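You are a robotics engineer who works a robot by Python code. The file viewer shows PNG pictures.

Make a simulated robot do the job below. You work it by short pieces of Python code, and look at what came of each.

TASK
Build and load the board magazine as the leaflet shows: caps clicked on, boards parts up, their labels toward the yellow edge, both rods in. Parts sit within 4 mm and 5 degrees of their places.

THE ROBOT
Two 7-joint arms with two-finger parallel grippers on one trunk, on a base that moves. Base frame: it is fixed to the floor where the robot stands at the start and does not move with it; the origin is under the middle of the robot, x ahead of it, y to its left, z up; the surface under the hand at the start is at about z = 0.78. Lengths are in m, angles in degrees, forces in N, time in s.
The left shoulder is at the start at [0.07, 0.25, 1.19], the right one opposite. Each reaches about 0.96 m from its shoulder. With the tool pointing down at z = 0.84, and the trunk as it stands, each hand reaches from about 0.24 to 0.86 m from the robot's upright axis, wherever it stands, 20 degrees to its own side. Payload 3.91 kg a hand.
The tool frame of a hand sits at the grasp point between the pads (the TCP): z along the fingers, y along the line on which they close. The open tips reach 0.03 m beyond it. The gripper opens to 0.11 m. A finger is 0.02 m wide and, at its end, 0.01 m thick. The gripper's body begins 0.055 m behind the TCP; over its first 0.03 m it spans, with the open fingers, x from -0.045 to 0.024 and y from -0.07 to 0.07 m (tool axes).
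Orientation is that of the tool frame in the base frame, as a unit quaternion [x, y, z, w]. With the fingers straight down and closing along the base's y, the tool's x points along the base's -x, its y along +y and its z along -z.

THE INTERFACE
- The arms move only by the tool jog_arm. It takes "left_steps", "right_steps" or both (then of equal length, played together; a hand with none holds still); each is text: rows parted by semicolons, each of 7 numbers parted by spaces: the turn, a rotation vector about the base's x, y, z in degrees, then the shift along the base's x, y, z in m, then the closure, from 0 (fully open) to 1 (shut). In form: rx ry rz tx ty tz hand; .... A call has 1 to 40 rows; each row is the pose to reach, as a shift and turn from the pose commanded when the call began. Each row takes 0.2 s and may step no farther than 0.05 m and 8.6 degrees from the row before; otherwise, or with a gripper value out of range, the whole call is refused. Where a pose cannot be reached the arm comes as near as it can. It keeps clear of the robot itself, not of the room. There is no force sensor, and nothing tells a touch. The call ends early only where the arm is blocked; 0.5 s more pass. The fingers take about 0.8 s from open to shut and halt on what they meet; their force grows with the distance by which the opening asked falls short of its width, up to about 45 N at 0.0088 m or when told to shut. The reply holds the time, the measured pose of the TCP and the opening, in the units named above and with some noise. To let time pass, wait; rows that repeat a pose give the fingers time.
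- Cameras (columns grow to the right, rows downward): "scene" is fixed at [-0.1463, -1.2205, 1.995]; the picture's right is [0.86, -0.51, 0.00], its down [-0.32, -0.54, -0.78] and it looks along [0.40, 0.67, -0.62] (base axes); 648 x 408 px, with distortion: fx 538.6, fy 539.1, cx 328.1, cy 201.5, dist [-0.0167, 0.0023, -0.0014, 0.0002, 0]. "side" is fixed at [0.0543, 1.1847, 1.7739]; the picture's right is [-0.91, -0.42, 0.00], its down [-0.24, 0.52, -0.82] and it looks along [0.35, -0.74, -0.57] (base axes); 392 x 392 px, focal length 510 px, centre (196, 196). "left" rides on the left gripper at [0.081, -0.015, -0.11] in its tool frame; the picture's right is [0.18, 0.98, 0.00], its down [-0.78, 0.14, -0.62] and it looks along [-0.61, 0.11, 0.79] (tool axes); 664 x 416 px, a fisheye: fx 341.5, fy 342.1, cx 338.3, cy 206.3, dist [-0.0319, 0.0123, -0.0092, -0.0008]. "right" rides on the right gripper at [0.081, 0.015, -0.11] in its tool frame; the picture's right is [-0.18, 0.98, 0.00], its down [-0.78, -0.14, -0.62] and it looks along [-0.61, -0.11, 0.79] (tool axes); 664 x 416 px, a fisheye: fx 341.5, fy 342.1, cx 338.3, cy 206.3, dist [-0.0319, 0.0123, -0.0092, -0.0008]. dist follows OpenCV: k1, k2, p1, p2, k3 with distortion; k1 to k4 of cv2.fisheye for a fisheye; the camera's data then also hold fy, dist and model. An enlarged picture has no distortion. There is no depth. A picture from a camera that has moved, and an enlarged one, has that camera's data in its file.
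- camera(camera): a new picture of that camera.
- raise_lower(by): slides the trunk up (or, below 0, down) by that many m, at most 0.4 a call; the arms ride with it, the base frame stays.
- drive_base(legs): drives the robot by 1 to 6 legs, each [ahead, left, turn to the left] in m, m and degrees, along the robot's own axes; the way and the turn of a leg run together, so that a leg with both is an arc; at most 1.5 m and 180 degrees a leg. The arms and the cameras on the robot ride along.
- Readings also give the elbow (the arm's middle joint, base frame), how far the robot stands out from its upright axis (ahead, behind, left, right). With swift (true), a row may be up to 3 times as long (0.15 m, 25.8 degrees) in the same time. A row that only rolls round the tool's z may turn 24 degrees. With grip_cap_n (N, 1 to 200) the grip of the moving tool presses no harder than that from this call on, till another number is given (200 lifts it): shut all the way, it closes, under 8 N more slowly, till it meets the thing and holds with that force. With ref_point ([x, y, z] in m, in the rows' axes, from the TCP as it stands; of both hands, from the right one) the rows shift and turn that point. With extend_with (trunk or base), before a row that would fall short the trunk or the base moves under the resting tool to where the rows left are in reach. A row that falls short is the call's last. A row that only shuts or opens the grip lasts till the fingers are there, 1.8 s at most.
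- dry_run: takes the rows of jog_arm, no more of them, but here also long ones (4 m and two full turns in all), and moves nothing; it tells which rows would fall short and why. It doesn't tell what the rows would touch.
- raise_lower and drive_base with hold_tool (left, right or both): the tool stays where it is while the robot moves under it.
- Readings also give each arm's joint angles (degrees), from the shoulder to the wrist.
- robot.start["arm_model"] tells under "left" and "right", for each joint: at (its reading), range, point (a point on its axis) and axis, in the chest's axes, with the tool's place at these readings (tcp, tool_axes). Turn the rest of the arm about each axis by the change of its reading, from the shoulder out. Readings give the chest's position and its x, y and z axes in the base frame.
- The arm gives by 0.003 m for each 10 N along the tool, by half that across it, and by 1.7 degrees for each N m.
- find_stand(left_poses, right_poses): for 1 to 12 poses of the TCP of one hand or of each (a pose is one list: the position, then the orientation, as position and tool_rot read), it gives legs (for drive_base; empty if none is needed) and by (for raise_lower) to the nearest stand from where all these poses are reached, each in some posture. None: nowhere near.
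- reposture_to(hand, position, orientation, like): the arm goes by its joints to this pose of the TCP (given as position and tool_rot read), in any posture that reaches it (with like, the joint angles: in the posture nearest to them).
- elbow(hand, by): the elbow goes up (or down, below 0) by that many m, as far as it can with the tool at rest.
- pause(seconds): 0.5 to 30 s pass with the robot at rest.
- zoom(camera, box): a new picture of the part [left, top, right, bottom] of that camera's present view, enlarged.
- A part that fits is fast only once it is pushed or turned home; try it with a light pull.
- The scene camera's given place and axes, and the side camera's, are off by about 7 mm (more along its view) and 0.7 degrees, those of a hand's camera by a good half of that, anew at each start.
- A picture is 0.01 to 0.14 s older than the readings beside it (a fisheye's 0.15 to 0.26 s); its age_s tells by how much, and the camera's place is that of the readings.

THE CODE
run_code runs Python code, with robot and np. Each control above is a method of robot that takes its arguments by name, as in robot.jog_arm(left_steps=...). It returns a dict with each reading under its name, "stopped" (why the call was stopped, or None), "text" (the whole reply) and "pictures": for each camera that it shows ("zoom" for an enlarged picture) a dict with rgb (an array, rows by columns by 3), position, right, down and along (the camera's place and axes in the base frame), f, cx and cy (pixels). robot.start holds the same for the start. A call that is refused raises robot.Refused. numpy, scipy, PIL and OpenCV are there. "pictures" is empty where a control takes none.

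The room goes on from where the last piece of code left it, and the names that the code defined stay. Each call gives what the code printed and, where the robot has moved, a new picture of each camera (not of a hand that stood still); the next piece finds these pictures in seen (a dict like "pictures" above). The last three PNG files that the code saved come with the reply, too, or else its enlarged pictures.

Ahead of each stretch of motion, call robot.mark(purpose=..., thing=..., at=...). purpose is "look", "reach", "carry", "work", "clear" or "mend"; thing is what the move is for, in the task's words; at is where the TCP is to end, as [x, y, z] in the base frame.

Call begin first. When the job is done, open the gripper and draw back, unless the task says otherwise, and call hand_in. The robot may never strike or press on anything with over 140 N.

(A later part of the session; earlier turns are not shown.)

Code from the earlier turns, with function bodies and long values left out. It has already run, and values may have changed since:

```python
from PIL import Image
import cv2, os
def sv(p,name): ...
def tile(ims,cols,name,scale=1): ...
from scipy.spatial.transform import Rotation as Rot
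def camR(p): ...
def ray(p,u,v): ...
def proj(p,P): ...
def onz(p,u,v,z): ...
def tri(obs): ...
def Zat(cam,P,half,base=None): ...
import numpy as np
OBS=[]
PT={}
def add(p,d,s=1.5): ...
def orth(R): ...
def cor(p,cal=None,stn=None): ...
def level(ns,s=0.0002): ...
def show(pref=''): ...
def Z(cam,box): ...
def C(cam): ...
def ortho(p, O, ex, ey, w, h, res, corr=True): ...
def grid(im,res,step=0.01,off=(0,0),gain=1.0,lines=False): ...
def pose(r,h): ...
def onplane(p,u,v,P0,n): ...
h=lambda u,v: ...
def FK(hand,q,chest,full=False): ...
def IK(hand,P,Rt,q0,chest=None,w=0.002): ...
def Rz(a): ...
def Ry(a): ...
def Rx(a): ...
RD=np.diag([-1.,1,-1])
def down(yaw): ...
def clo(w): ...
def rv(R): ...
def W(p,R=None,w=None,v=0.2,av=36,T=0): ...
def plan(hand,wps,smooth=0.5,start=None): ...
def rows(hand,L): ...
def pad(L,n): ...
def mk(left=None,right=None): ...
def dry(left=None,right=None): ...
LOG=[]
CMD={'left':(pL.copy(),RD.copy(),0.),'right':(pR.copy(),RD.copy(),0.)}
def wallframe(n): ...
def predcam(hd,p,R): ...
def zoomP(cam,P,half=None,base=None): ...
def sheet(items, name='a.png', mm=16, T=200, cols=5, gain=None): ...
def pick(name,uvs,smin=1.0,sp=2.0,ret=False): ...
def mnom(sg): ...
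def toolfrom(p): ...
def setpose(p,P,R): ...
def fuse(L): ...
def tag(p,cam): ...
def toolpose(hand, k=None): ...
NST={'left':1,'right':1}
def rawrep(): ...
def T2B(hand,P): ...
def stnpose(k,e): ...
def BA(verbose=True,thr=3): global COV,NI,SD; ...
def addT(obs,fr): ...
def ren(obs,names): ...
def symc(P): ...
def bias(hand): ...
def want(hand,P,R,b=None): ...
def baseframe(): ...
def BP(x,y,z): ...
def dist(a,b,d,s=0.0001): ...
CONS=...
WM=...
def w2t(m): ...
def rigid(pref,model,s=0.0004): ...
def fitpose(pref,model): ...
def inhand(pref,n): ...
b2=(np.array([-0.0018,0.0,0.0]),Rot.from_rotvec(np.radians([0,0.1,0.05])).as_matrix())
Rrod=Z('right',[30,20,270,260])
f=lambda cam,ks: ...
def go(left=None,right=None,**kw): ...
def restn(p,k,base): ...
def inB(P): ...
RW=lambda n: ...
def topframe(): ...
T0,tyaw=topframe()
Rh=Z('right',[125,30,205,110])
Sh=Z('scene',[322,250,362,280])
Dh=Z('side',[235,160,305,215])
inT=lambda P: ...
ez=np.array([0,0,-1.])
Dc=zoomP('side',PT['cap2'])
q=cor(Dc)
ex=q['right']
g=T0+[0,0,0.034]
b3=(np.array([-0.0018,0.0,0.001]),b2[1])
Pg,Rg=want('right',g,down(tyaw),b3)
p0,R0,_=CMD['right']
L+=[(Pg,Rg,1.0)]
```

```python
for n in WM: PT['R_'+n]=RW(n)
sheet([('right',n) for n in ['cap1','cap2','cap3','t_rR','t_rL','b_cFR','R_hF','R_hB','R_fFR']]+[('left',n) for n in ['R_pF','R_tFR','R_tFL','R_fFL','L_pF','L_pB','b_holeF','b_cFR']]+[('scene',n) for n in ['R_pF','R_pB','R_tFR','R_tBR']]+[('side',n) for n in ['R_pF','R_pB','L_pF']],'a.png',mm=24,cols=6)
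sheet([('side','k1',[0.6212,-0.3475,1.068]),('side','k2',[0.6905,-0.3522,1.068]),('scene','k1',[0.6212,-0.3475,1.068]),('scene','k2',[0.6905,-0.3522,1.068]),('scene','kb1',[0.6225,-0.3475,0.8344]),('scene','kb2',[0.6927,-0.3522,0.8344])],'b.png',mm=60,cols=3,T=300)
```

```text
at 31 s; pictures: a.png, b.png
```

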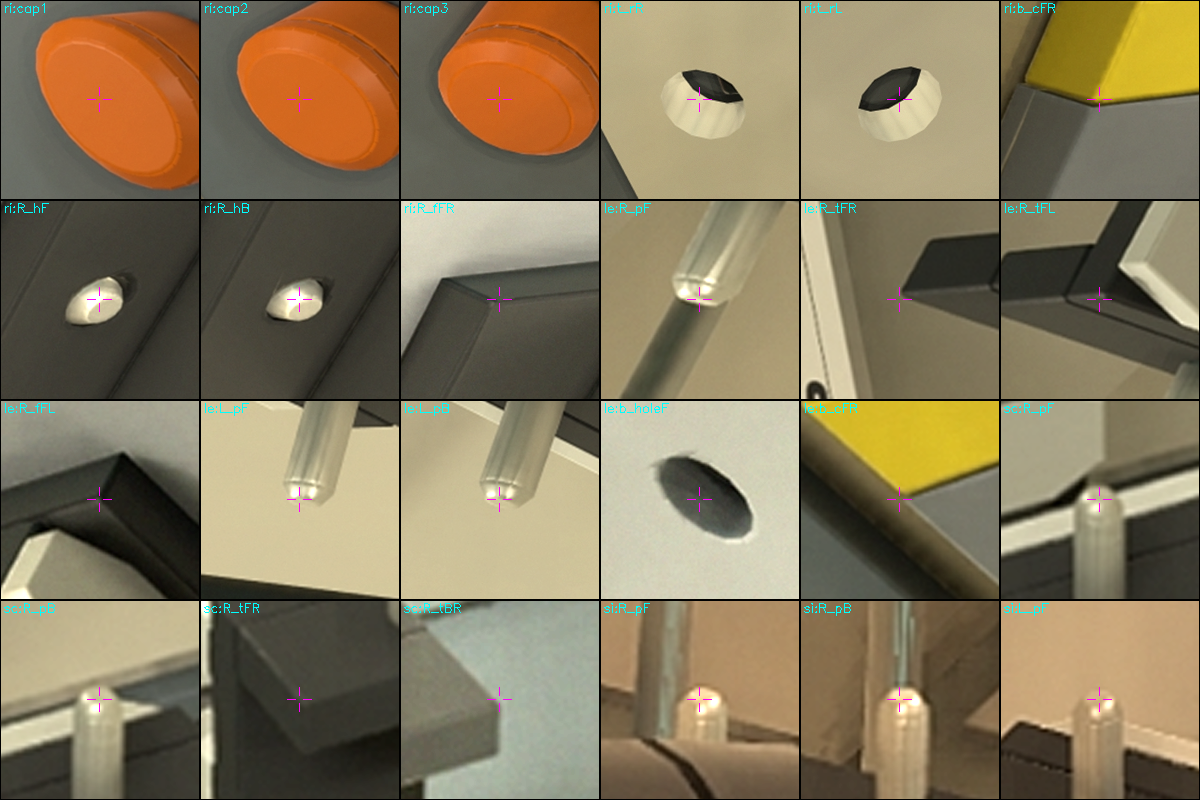

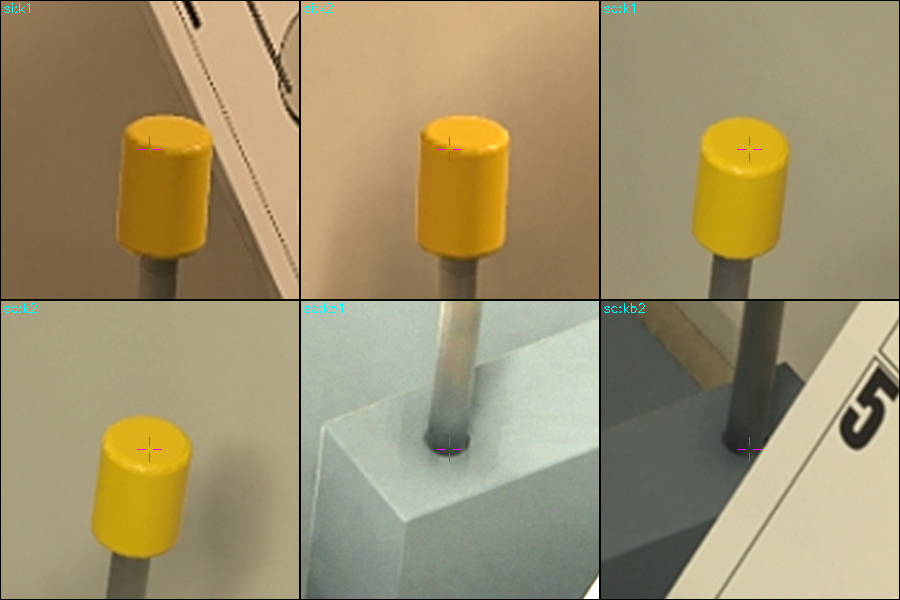

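```python
k=('right',NST['right'])
ob=pick('a.png',[(108,107),(309,108),(508,107),(703,104),(900,104),(1096,104),(492,303),(695,296),(902,293),(1100,298),(101,498),(301,498),(501,498),(704,498),(903,495),(1099,494),(99,694),(299,700),(497,703),(702,694),(900,694),(1099,695)],ret=True)
OBS.extend([o for o in ob if o[0] not in('t_rR','t_rL')])
TM=dict(rR=(0,-.0615,0),rL=(0,.0615,0),h1=(-.09,-.03,0),h2=(-.09,.03,0),h3=(.09,-.03,0),h4=(.09,.03,0),c1=(-.11,-.075,0),c2=(-.11,.075,0),c3=(.11,-.075,0),c4=(.11,.075,0))
for n,m in TM.items(): PT['Tt'+n]=np.array([-m[0],m[1],0.034])
obT=ren([o for o in ob if o[0] in('t_rR','t_rL')],['TtrR','TtrL'])
pick('b.png',[(167,134),(465,134),(745,141),(147,440)],smin=0.7)
add(Rrod,dict(k1=(257,533)),3)
CONS.append(rigid('R_',WM))
BA(); B0,byaw=baseframe(); show('cap'); show('k')
pins={}
for pf in ('L_','R_'):
    t,R=fitpose(pf,WM)
    for n in('pF','pB'): pins[pf+n]=t+R@np.array(WM[n]); print(pf+n,inB(pins[pf+n]))
Pm,Rm=toolpose('right')
for o in obT: print(o[0],(onz(cor(o[1]),o[2],o[3],T0[2])-Pm)@Rm*1000)
print(bias('right')[0],rv(bias('right')[1]))
tgt=BP(0,0,0.2625+0.007+0.007+0.0335)
b4=(np.array([-0.002,0.0003,0.0018]),b2[1])
Pt,Rt_=want('right',tgt,down(byaw-90),b4)
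p0,R0,_=CMD['right']
up=np.r_[p0[:2]+[0.005,0.005],Pt[2]+0.02]
L=plan('right',[W(p0+[0,0,0.03],v=0.08),W(up,Rz(-60)@R0,v=0.17,av=40),W(Pt+[0,0,0.022],Rt_,v=0.18),W(Pt,v=0.05)])
for l in L: print(l[0].round(3),round(rv(l[1]@RD)[2]),end='; ')
dry(right=L)
```

```text
cost 244.3 dof 603
left [4.38 0.58 2.94] [-0.211  0.213 -0.053] sd [0.16 0.61 0.67] [0.06  0.057 0.051]
right [ 0.06  0.88 -5.4 ] [0.016 0.533 0.389] sd [0.14 0.62 0.68] [0.055 0.056 0.053]
scene [-7.27 -3.42 -9.32] [ 0.456 -0.168 -0.092] sd [1.88 1.53 1.36] [0.047 0.061 0.048]
side [ 0.14  3.96 -0.65] [ 0.041 -0.134 -0.351] sd [1.41 1.46 1.24] [0.05  0.054 0.049]
cap1 [ 0.3934 -0.3356  0.8003] [0.5 0.5 0.9]
cap2 [ 0.4359 -0.3435  0.8004] [0.5 0.5 0.9]
cap3 [ 0.499  -0.3358  0.8004] [0.5 0.5 0.9]
cap4 [ 0.5668 -0.3609  0.8003] [0.5 0.5 0.9]
k1 [ 0.6185 -0.3484  1.0717] [0.6 0.6 0.9]
k2 [ 0.6881 -0.3531  1.0718] [0.6 0.6 1. ]
L_pF [ 29.5  89.3 262.5]
L_pB [-30.5  89.5 262.4]
R_pF [-30.3 -90.  262.7]
R_pB [ 29.7 -90.2 262.7]
TtrR [ -0.3212 -61.4315  33.6366]
TtrL [-0.7746 61.6776 33.5206]
[-0.0022 -0.0001  0.0006] [ 0.0543 -0.0486 -0.1042]
[ 0.483 -0.223  0.842] 1; [ 0.483 -0.223  0.851] 1; [ 0.483 -0.223  0.87 ] -1; [ 0.484 -0.223  0.897] -6; [ 0.484 -0.222  0.929] -14; [ 0.485 -0.221  0.962] -22; [ 0.486 -0.221  0.996] -29; [ 0.486 -0.22   1.029] -37; [ 0.487 -0.219  1.062] -45; [ 0.488 -0.217  1.094] -53; [ 0.491 -0.204  1.115] -59; [ 0.496 -0.178  1.123] -65; [ 0.503 -0.144  1.124] -69; [ 0.511 -0.11   1.124] -73; [ 0.518 -0.076  1.124] -78; [ 0.525 -0.042  1.124] -82; [ 0.532 -0.007  1.125] -87; [0.538 0.022 1.124] -90; [0.541 0.038 1.119] -92; [0.542 0.041 1.111] -93; [0.542 0.041 1.105] -93; [0.542 0.041 1.103] -93; 22 rows: every row is in reach
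at 31 s; pictures: scene, side
```

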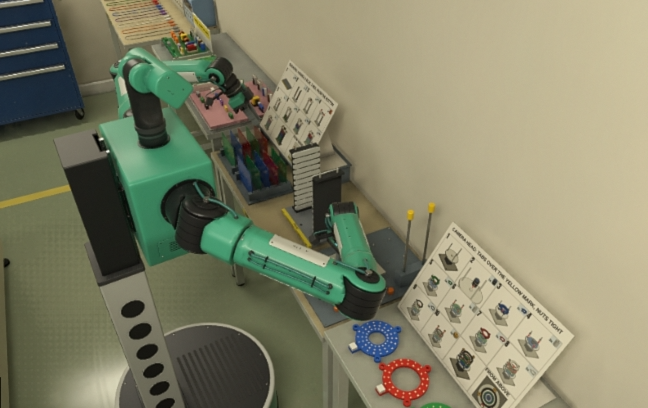

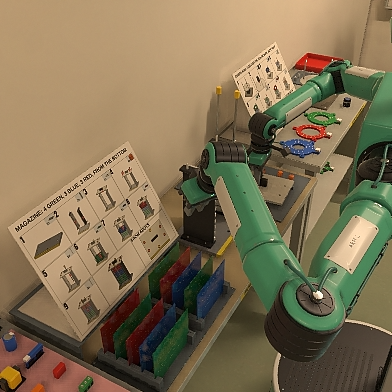

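```python
robot.mark(purpose='carry',thing='top plate',at=tgt.tolist())
r=go(right=L); C('right')
f=lambda cam,ks:[(cam,'Tt'+k_,T2B('right',PT['Tt'+k_])) for k_ in ks]
sheet(f('right',['rR','rL','h1','h3','h4'])+f('left',['c1','c2','c4','h1','h2'])+[('left',n) for n in ['L_pF','L_pB','R_pF','b_holeF']]+f('scene',['c2','c3','c4','h3','h4','h1','h2'])+f('side',['c1','c3','h1','h2','h3','h4'])+[('right',n) for n in ['t_c1','cap1','cap4','s_tFL']][1:],'a.png',mm=24,cols=6)
```

```text
right t 36.0 at [0.5402 0.0409 1.1037] err mm [-1.5 -0.5  0.7] deg [-0.22  0.17  0.31] w 0.0 q [100.2, 12.9, -86.4, 93.0, -79.8, 95.5, -6.5]
out of view right Tth1
at 36 s; pictures: scene, right, side, a.png
```

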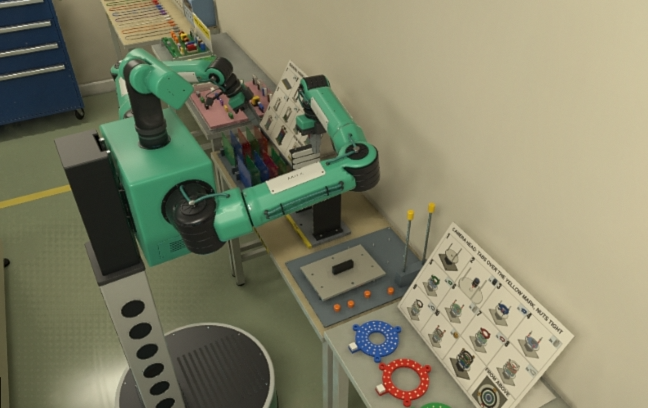

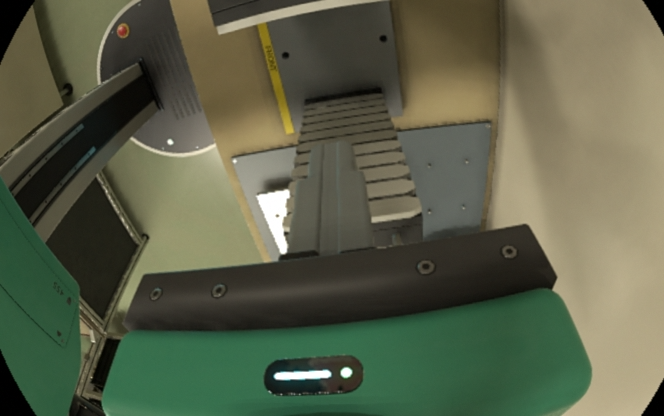

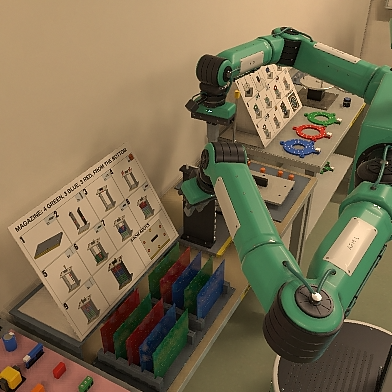

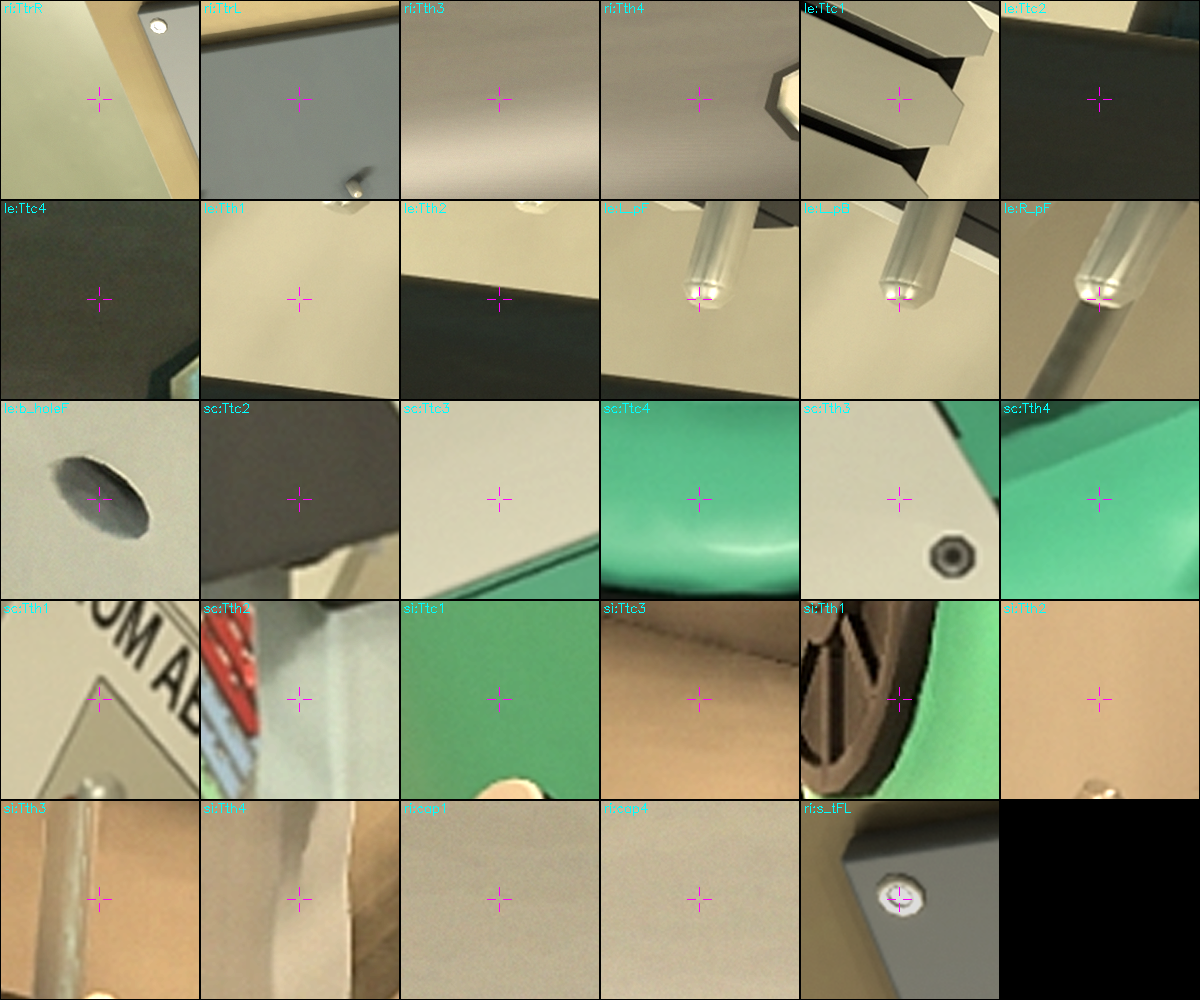

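```python
sheet([('scene',n) for n in ['t_h1','t_h2','t_h3','t_h4','t_c1','t_c3','cap1','cap2','cap3','cap4']]+[('side',n) for n in ['t_h1','t_h2','t_c1','t_c2','t_rR']]+[('left',n) for n in ['t_h2','t_c2','t_rL','t_h1','t_rR']],'a.png',mm=30,cols=5)
p=Z('scene',[295,240,395,310]); Image.fromarray(cv2.resize(p['rgb'],None,fx=2,fy=2,interpolation=cv2.INTER_CUBIC)).save('b.png')
p=Z('left',[15,25,145,135]); sv(p,'c.png')
print(LOG[-2][4]['text'])
```

```text
time_s: 31.3
left_position: [0.4522, 0.3293, 1.0904]
left_tool_rot: [0.249, 0.934, -0.065, 0.249]
left_grip_width: 0.0197
left_joint angles: [81.4, 85.0, -68.0, 135.5, -92.0, 72.0, -158.0]
left_elbow: [0.1241, 0.6466, 1.1905]
right_position: [0.4823, -0.2235, 0.839]
right_tool_rot: [-0.006, 1.0, -0.001, 0.001]
right_grip_width: 0.0158
right_joint angles: [70.7, 51.6, -92.4, 116.7, -109.2, 79.8, -113.6]
right_elbow: [0.3206, -0.5497, 1.1009]
right joints allow a turn about the tool's z of: [300.0, -60.0]
trunk travel left (down, up): [-0.625, 0.315]
robot x, y, heading: [0.0033, -0.0017, 0.0]
stands out: [0.532, 0.29, 0.722, 0.62]
chest position: [0.0029, 0.0007, 1.1902]
chest axes: [[1.0, 0.0, -0.0026], [0.0, 1.0, -0.0006], [0.0026, 0.0006, 1.0]]
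at 36 s; pictures: a.png, b.png, c.png
```

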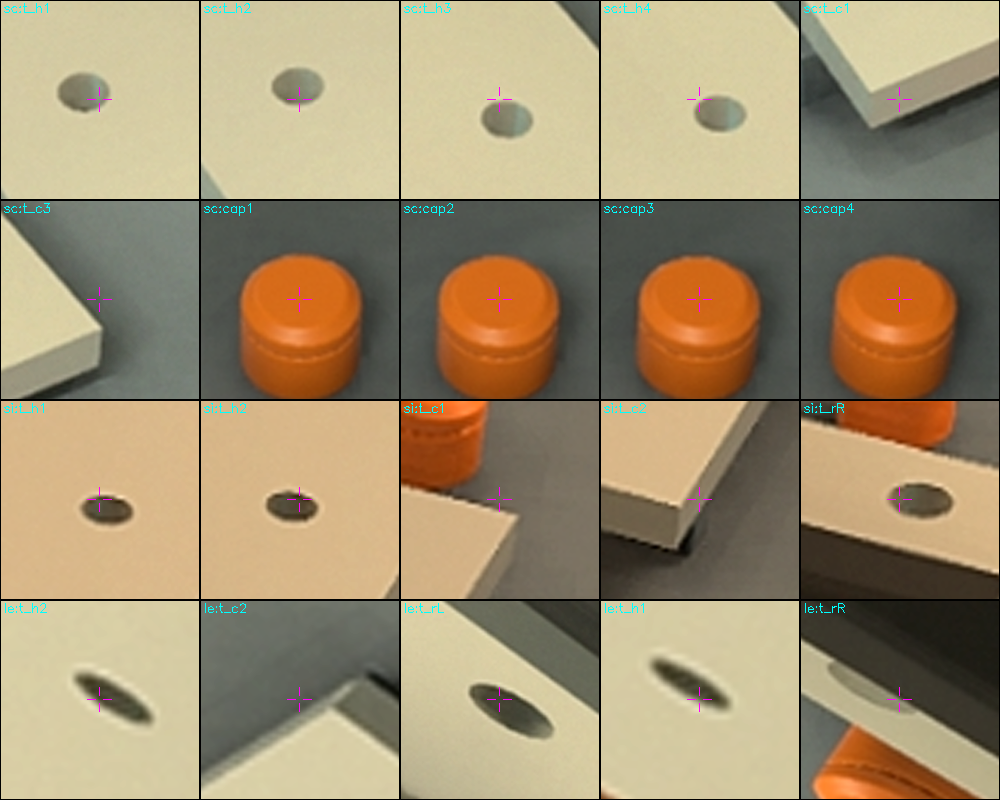

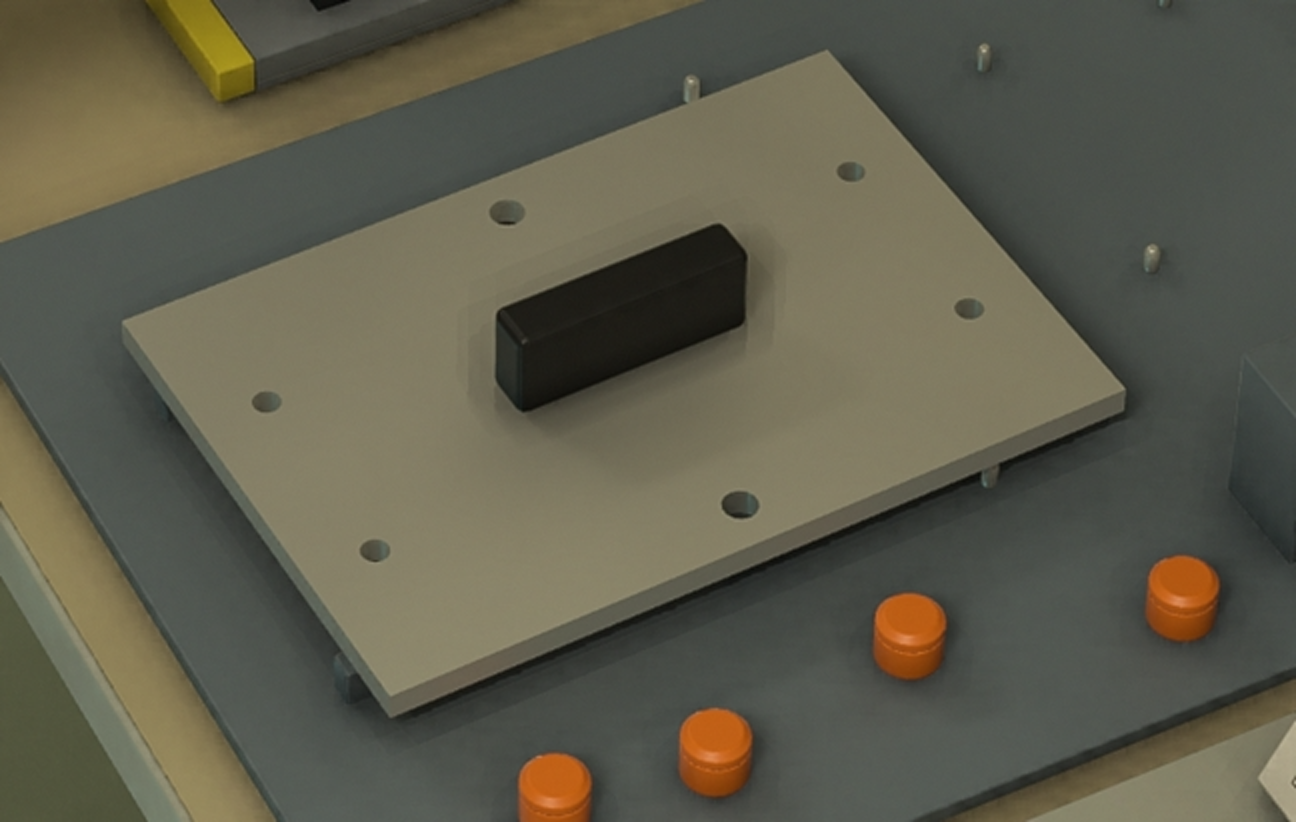

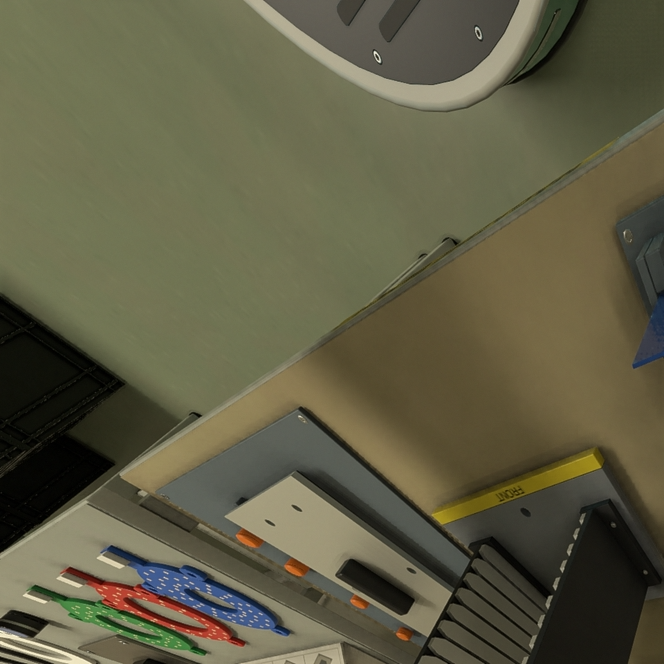

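```python
ob=pick('a.png',[(83,92),(298,86),(507,119),(719,114),(870,93),(102,328),(107,509),(292,506),(517,515),(679,508),(921,500),(113,699),(335,707),(511,711),(691,684)],ret=True)
ob=[('u_'+o[0][2:],)+o[1:] for o in ob]
for n in TM: PT['u_'+n]=PT['t_'+n].copy()
OBS.extend(ob); CONS.append(rigid('u_',TM,0.0002))
pick('a.png',[(301,297),(498,297),(698,297),(896,297)])
BA(); B0,byaw=baseframe()
U0,RU=fitpose('u_',TM); print(U0,rv(RU),U0-T0)
show('cap')
```

```text
cost 247.9 dof 641
left [4.38 0.58 2.96] [-0.209  0.211 -0.055] sd [0.16 0.61 0.67] [0.058 0.055 0.05 ]
right [ 0.06  0.88 -5.37] [0.019 0.533 0.391] sd [0.14 0.61 0.68] [0.054 0.056 0.053]
scene [-7.45 -3.43 -9.77] [ 0.453 -0.162 -0.089] sd [1.85 1.52 1.26] [0.046 0.06  0.046]
side [ 0.24  4.19 -0.56] [ 0.05  -0.137 -0.35 ] sd [1.4  1.43 1.21] [0.049 0.053 0.049]
[ 0.4812 -0.224   0.8061] [-0.0812 -0.0646 -1.6071] [-0.0003 -0.0009  0.0003]
cap1 [ 0.3935 -0.3355  0.8005] [0.5 0.4 0.9]
cap2 [ 0.4358 -0.3434  0.8005] [0.5 0.4 0.9]
cap3 [ 0.499  -0.3356  0.8005] [0.5 0.4 0.9]
cap4 [ 0.5667 -0.3607  0.8005] [0.5 0.4 0.9]
at 36 s; pictures: none, as the robot has not moved
```

```python
uyaw=rv(RU)[2]
g=U0+[0,0,0.0325]
b3=(np.array([-0.0018,-0.0002,0.0005]),np.eye(3))
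Pg,Rg=want('right',g,down(uyaw),b3)
p0,R0,_=CMD['right']
robot.mark(purpose='mend',thing='top plate',at=g.tolist())
L=plan('right',[W(p0+[0,-0.02,0.012],v=0.15),W([0.505,-0.15,p0[2]+0.012],Rz(35)@R0,0.036,v=0.2,av=41),W(Pg+[0,0,0.06],Rg,v=0.2,av=41),W(Pg,w=0.032,v=0.08)])
for l in L: print(l[0].round(3),round(rv(l[1]@RD)[2]),end='; ')
L+=[(Pg,Rg,1.0),(Pg,Rg,1.0)]
r=go(right=L)
Hg=Z('right',[215,80,465,260]); sv(Hg,'a.png')
r=go(right=plan('right',[W(Pg+[0,0,0.012],v=0.03)],smooth=0.3))
Hg2=Z('right',[215,80,465,260]); sv(Hg2,'b.png')
```

```text
[0.542 0.036 1.106] -93; [0.539 0.018 1.111] -91; [ 0.534 -0.014  1.115] -86; [ 0.526 -0.051  1.115] -78; [ 0.518 -0.088  1.115] -71; [ 0.511 -0.124  1.113] -63; [ 0.505 -0.149  1.099] -55; [ 0.501 -0.164  1.074] -47; [ 0.498 -0.174  1.044] -39; [ 0.495 -0.185  1.013] -32; [ 0.492 -0.195  0.983] -24; [ 0.489 -0.205  0.953] -16; [ 0.486 -0.215  0.923] -8; [ 0.484 -0.221  0.899] -3; [ 0.483 -0.224  0.88 ] -2; [ 0.483 -0.224  0.865] -2; [ 0.483 -0.224  0.85 ] -2; [ 0.483 -0.224  0.841] -2; [ 0.483 -0.224  0.838] -2; right t 40.8 at [ 0.4811 -0.2245  0.8391] err mm [-1.9 -0.7  1. ] deg [0.   0.34 0.12] w 0.0159 q [74.3, 51.6, -96.5, 116.6, -107.3, 77.8, -111.1]
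right t 42.6 at [ 0.4818 -0.2237  0.8493] err mm [-1.2  0.1 -0.8] deg [0.   0.34 0.12] w 0.016 q [75.2, 51.8, -95.8, 117.4, -106.3, 79.0, -110.9]
at 43 s; pictures: scene, right, side, a.png, b.png
```

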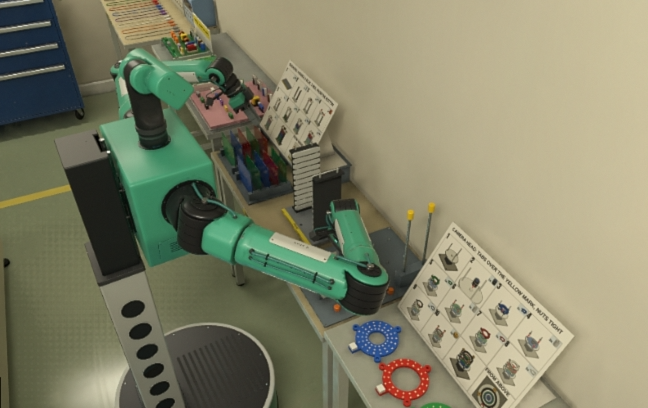

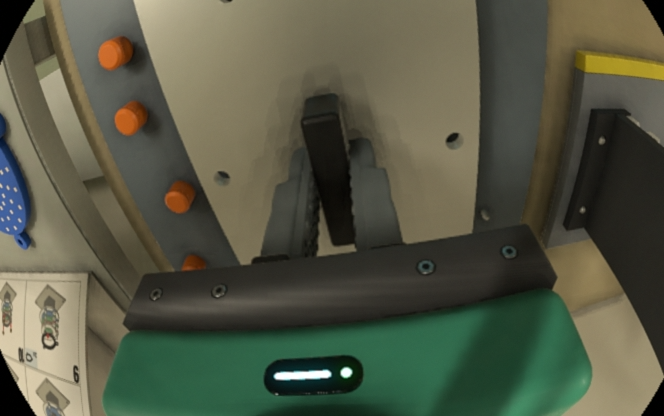

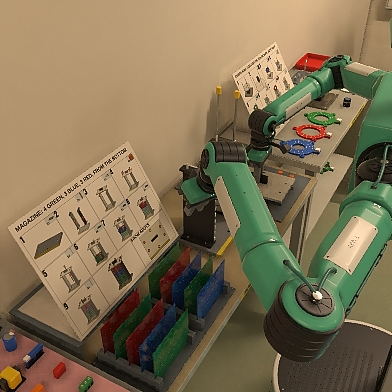

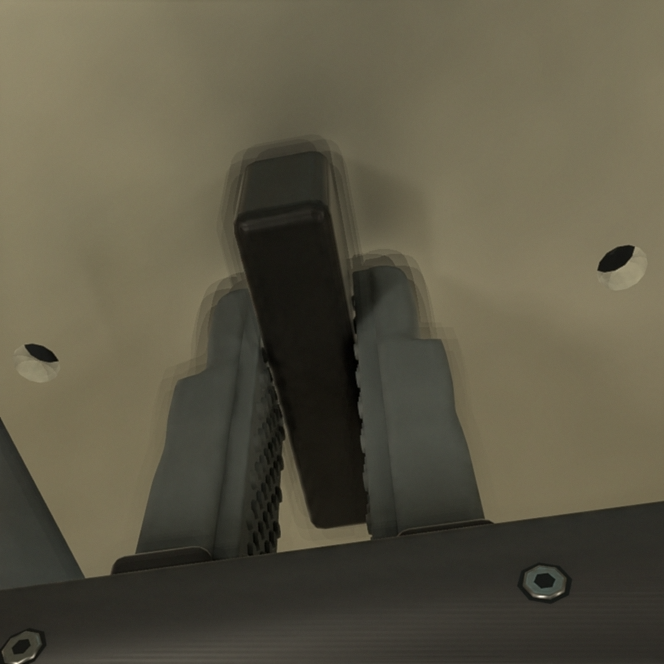

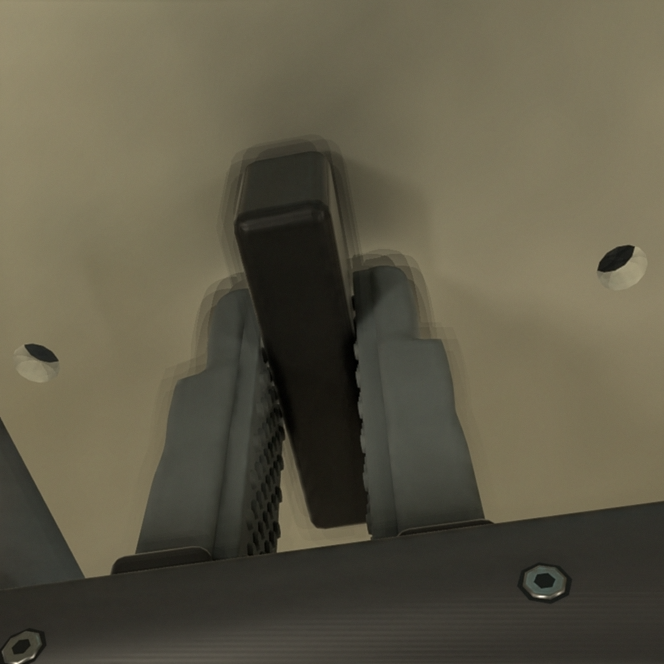

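```python
tgt=BP(0,0,0.2625+0.007+0.007+0.033)
b4=(np.array([-0.002,0.0,-0.0003]),Rot.from_rotvec(np.radians([0,0.1,0.0])).as_matrix())
Pt,Rt_=want('right',tgt,down(byaw-90),b4)
p0,R0,_=CMD['right']
up=np.r_[p0[:2]+[0.005,0.005],Pt[2]+0.02]
robot.mark(purpose='carry',thing='top plate',at=tgt.tolist())
r=go(right=plan('right',[W(p0+[0,0,0.04],v=0.06),W(up,Rz(-55)@R0,v=0.12,av=30)],smooth=0.7))
if r['right_grip_width']>0.012:
    r=go(right=plan('right',[W(Pt+[0,0,0.022],Rt_,v=0.14,av=30),W(Pt,v=0.05)],smooth=0.6)); C('right')
    f=lambda cam,ks:[(cam,'Tt'+k_,T2B('right',PT['Tt'+k_])) for k_ in ks]
    sheet(f('right',['rR','rL'])+f('left',['c1','c3'])+[('left',n) for n in ['L_pF','L_pB','R_pF','b_holeF']]+f('scene',['c1','c2','h1','h2','rR'])+f('side',['c2','c3','c4','h2','h3','h4','rL'])+[('right',n) for n in ['s_tFL']],'a.png',mm=24,cols=6)
```

```text
right t 46.3 at [ 0.4871 -0.2189  1.126 ] err mm [-0.9 -0.1  1.4] deg [-0.15  0.21  0.4 ] w 0.016 q [99.2, 50.9, -80.2, 117.7, -76.8, 102.2, -55.0]
right t 50.3 at [0.541  0.0402 1.1061] err mm [-0.7 -1.5  1.5] deg [0.27 0.15 0.2 ] w 0.016 q [99.7, 13.2, -86.1, 93.3, -80.2, 95.2, -6.3]
at 50 s; pictures: scene, right, side, a.png
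```

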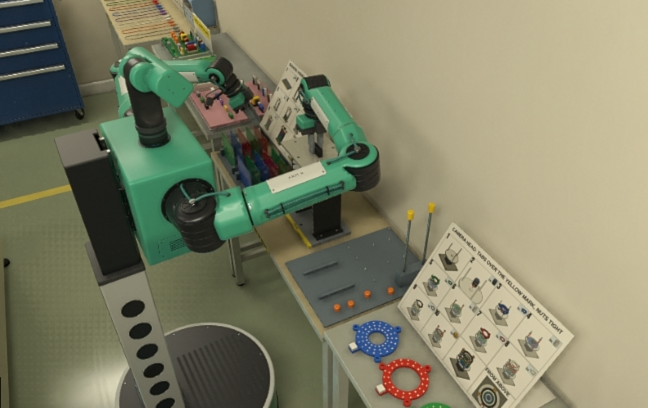

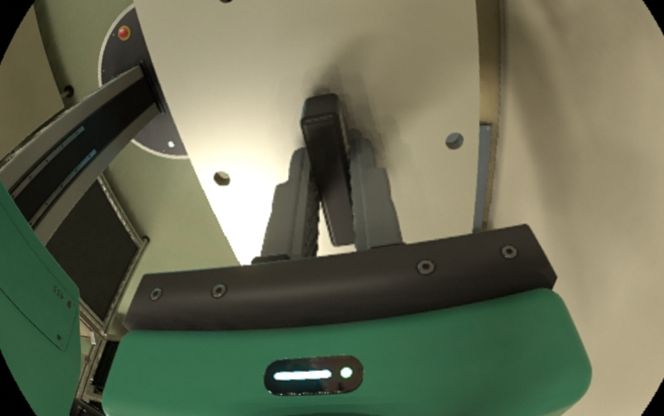

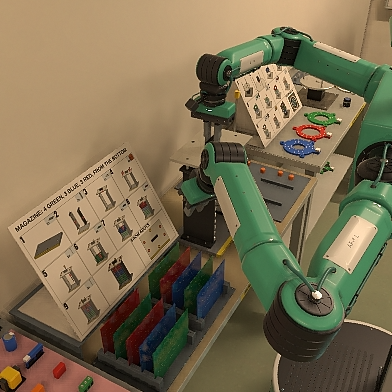

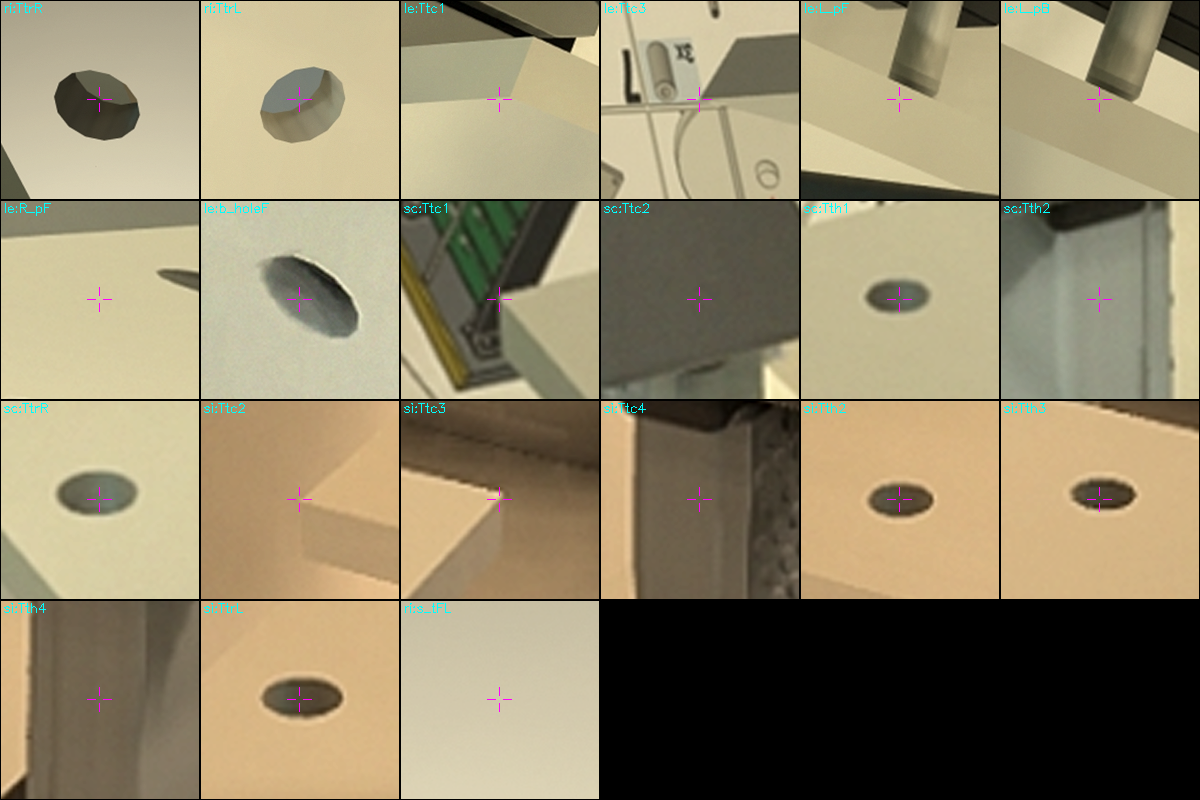

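```python
k=('right',NST['right'])
addT(pick('a.png',[(97,105),(303,104),(513,97),(701,97),(499,296),(897,296),(97,493),(301,498),(503,494),(901,500),(1103,494),(302,697)],ret=True),k)
pick('a.png',[(310,296)])
CONS.append(rigid('Tt',TM,0.0002))
sheet([('left',n) for n in ['b_cFR','R_fFL','L_fBR','L_tBR','s_tFL']],'a.png',mm=24)
BA(); B0,byaw=baseframe()
t,R=fitpose('Tt',TM); print(t,rv(R@RD))
for n in ['h1','h2','h3','h4','rR','rL']: print(n,inB(T2B('right',t+R@np.array(TM[n]))))
for pf in ('L_','R_'):
    t_,R_=fitpose(pf,WM)
    for n in('pF','pB'): print(pf+n,inB(t_+R_@np.array(WM[n])))
print(bias('right')[0],rv(bias('right')[1]))
```

```text
cost 253.4 dof 667
left [4.39 0.56 3.02] [-0.217  0.204 -0.059] sd [0.15 0.58 0.64] [0.056 0.053 0.049]
right [ 0.08  0.87 -5.3 ] [0.021 0.522 0.403] sd [0.14 0.59 0.65] [0.054 0.055 0.052]
scene [-7.71 -3.44 -9.71] [ 0.452 -0.15  -0.082] sd [1.81 1.5  1.24] [0.046 0.059 0.045]
side [-0.19  4.25 -0.54] [ 0.051 -0.125 -0.343] sd [1.34 1.4  1.16] [0.048 0.052 0.048]
[-0.0001  0.0001  0.0331] [ 0.0928 -0.2329  0.1956]
h1 [-30.1  89.2 277.2]
h2 [ 29.9  89.2 277. ]
h3 [-30.  -90.8 277.6]
h4 [ 30.  -90.8 277.3]
rR [-61.6  -0.8 277.6]
rL [ 61.4  -0.8 277. ]
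L_pF [ 29.5  89.3 262.4]
L_pB [-30.5  89.5 262.3]
R_pF [-30.3 -90.  262.7]
R_pB [ 29.7 -90.2 262.7]
[-0.0019 -0.0008  0.0005] [ 0.1902  0.2248 -0.2153]
at 50 s; pictures: a.png
```

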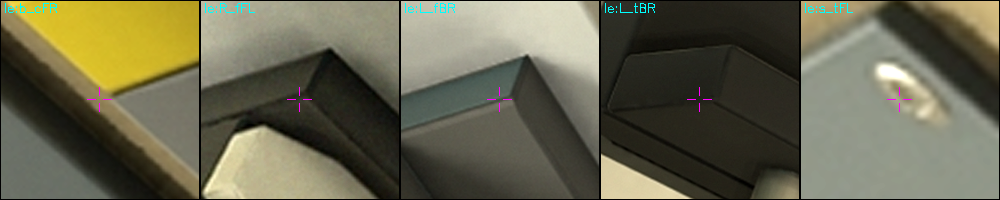

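```python
p0,R0,_=CMD['right']; d=Rz(byaw)@np.array([-0.0003,0.0005,0])
end=p0+d+[0,0,-0.0272]
robot.mark(purpose='carry',thing='top plate',at=(end+[-0.002,0,0.003]).tolist())
r=go(right=plan('right',[W(p0+d+[0,0,-0.004],v=0.02),W(end,v=0.02)],smooth=0.3)); C('right')
def TP(n,z=0.2525): m=TM[n]; return BP(m[1],-m[0],z)
sheet([('left','P_'+n,TP(n)) for n in ['c1','c3','h1','h2']]+[('scene','P_'+n,TP(n)) for n in ['c1','h1','rR']]+[('side','P_'+n,TP(n)) for n in ['c2','c3','h2','h3','rL']]+[('right','P_'+n,TP(n)) for n in ['rR','rL']],'a.png',mm=40,cols=5,T=240)
```

```text
right t 52.3 at [0.5409 0.0419 1.0804] err mm [-0.5 -0.3  3. ] deg [ 0.34 -0.09  0.12] w 0.016 q [97.9, 13.3, -87.4, 94.2, -82.2, 93.5, -5.9]
at 52 s; pictures: scene, right, side, a.png
```

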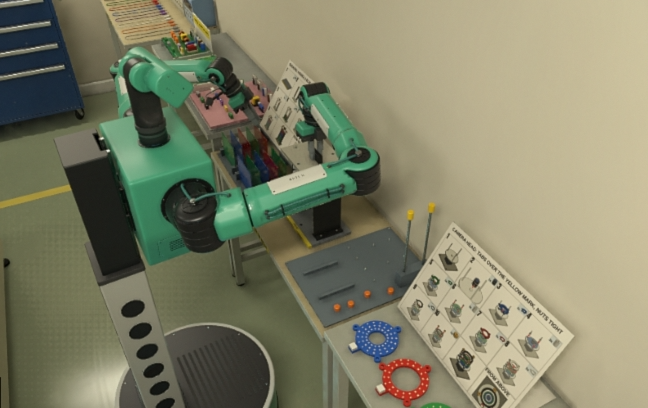

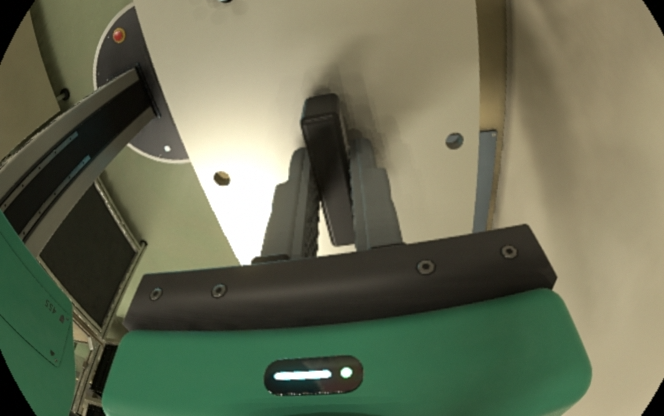

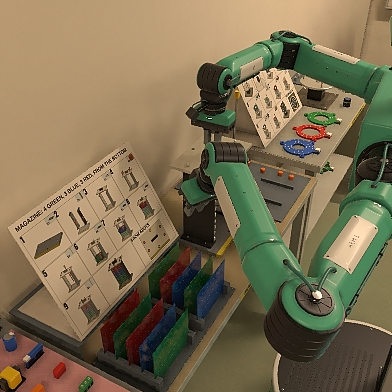

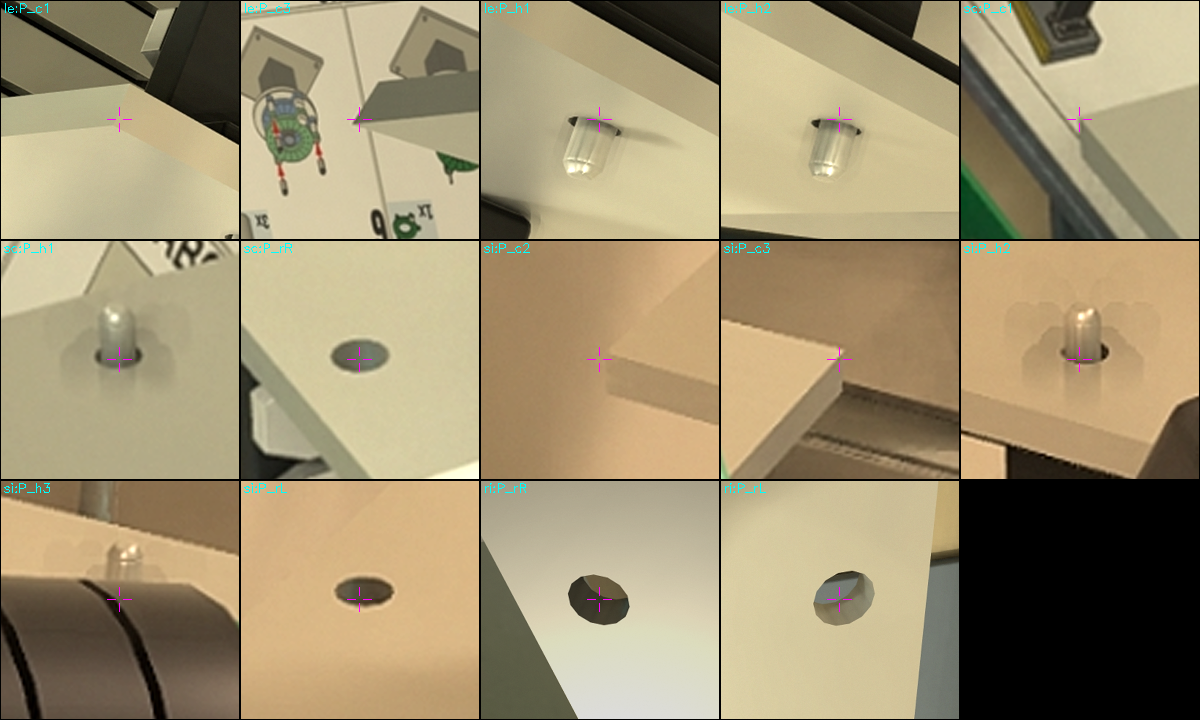

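```python
def grab_cap(n,R,first=None,b=(np.array([-0.0016,-0.0002,0.0005]),np.eye(3)),tipz=0.0035,clear_w=0.036):
    global CAPH
    c=PT[n].copy(); zt=c[2]-0.015+tipz
    g=np.r_[c[:2],zt]-R[:,2]*0.03
    if abs(R[2,0])>0.05:   # tilted hand: put the pad centre 6 mm up the fingers on the cap's axis
        g=np.r_[c[:2],zt+0.01*abs(R[2,0])+0.005]-R[:,2]*0.025
    Pg,Rg=want('right',g,R,b)
    p0,R0,_=CMD['right']
    robot.mark(purpose='clear',thing=first or 'cap',at=(p0+[0,0,0.05]).tolist())
    go(right=[(p0,R0,clo(clear_w))],quiet=True)
    robot.mark(purpose='reach',thing='cap',at=g.tolist())
    zc=1.125
    return Pg,Rg,p0,R0,zc
Pg,Rg,p0,R0,zc=grab_cap('cap1',down(0),'top plate')
L=plan('right',[W([p0[0],p0[1],zc+0.005],v=0.12),W([0.46,-0.17,zc+0.005],Rz(48)@R0,v=0.22,av=41),W(Pg+[0,0,0.07],Rg,v=0.22,av=41),W(Pg,w=0.032,v=0.08)])
for l in L: print(l[0].round(3),round(rv(l[1]@RD)[2]),end='; ')
r=go(right=L+[(Pg,Rg,1.0)])
Hg=Z('right',[265,95,395,205]); sv(Hg,'a.png')
```

```text
[0.541 0.042 1.083] -93; [0.541 0.042 1.097] -93; [0.54  0.037 1.117] -92; [0.532 0.019 1.128] -88; [ 0.52  -0.014  1.13 ] -80; [ 0.506 -0.049  1.13 ] -72; [ 0.493 -0.085  1.13 ] -64; [ 0.479 -0.121  1.13 ] -56; [ 0.466 -0.154  1.125] -48; [ 0.455 -0.184  1.106] -41; [ 0.445 -0.208  1.074] -35; [ 0.436 -0.232  1.039] -28; [ 0.426 -0.256  1.005] -22; [ 0.417 -0.28   0.97 ] -15; [ 0.408 -0.303  0.935] -9; [ 0.4   -0.323  0.904] -3; [ 0.396 -0.334  0.88 ] 0; [ 0.395 -0.335  0.862] 0; [ 0.395 -0.335  0.847] 0; [ 0.395 -0.335  0.832] 0; [ 0.395 -0.335  0.822] 0; [ 0.395 -0.335  0.818] 0; right t 58.8 at [ 0.3927 -0.3359  0.8193] err mm [-2.4 -0.6  0.9] deg [-0.11  0.23 -0.11] w 0.0171 q [67.1, 72.6, -97.2, 127.4, -114.0, 71.9, -120.9]
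at 59 s; pictures: scene, right, side, a.png
```

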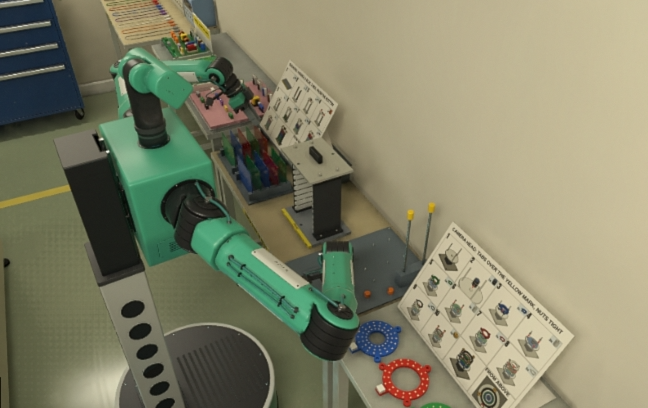

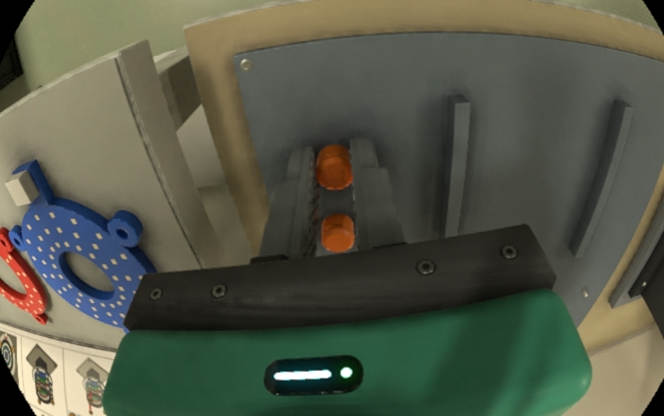

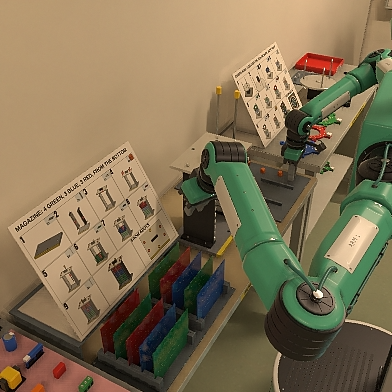

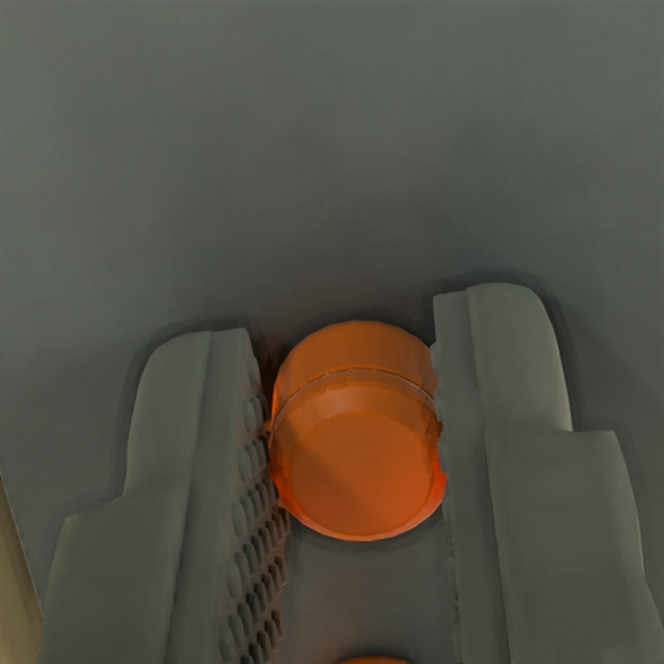

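```python
def intool(p,u,v,z):
    Pm,Rm=toolpose(p['cam'],p['stn']); return (onplane(cor(p),u,v,Pm+Rm[:,2]*z,Rm[:,2])-Pm)@Rm
Pm,Rm=toolpose('right'); zcap=Pm[2]-PT['cap1'][2]; print(zcap,intool(Hg,360,472,zcap))
for n in TM: PT['P_'+n]=TP(n,0.253)
for n,(pf,m) in dict(pFL=('L_','pB'),pBL=('L_','pF'),pFR=('R_','pF'),pBR=('R_','pB')).items():
    t_,R_=fitpose(pf,WM); PT[n]=t_+R_@np.array(WM[m])
sheet([('scene',n) for n in ['pFL','pBL','pFR','pBR','P_c1','P_c2','P_c3','P_c4','P_rR','P_rL']]+[('side',n) for n in ['pBL','pFR','pBR','P_c2','P_c3','P_c4','P_rL']]+[('left',n) for n in ['pFL','pBL','pFR','P_c1','P_c3','P_rR','b_holeF','b_cFR','R_fFL','L_fBR','L_tBR']],'a.png',mm=24,cols=6)
```

```text
0.019164322421731717 [-0.0014 -0.0001  0.0192]
at 59 s; pictures: a.png
```

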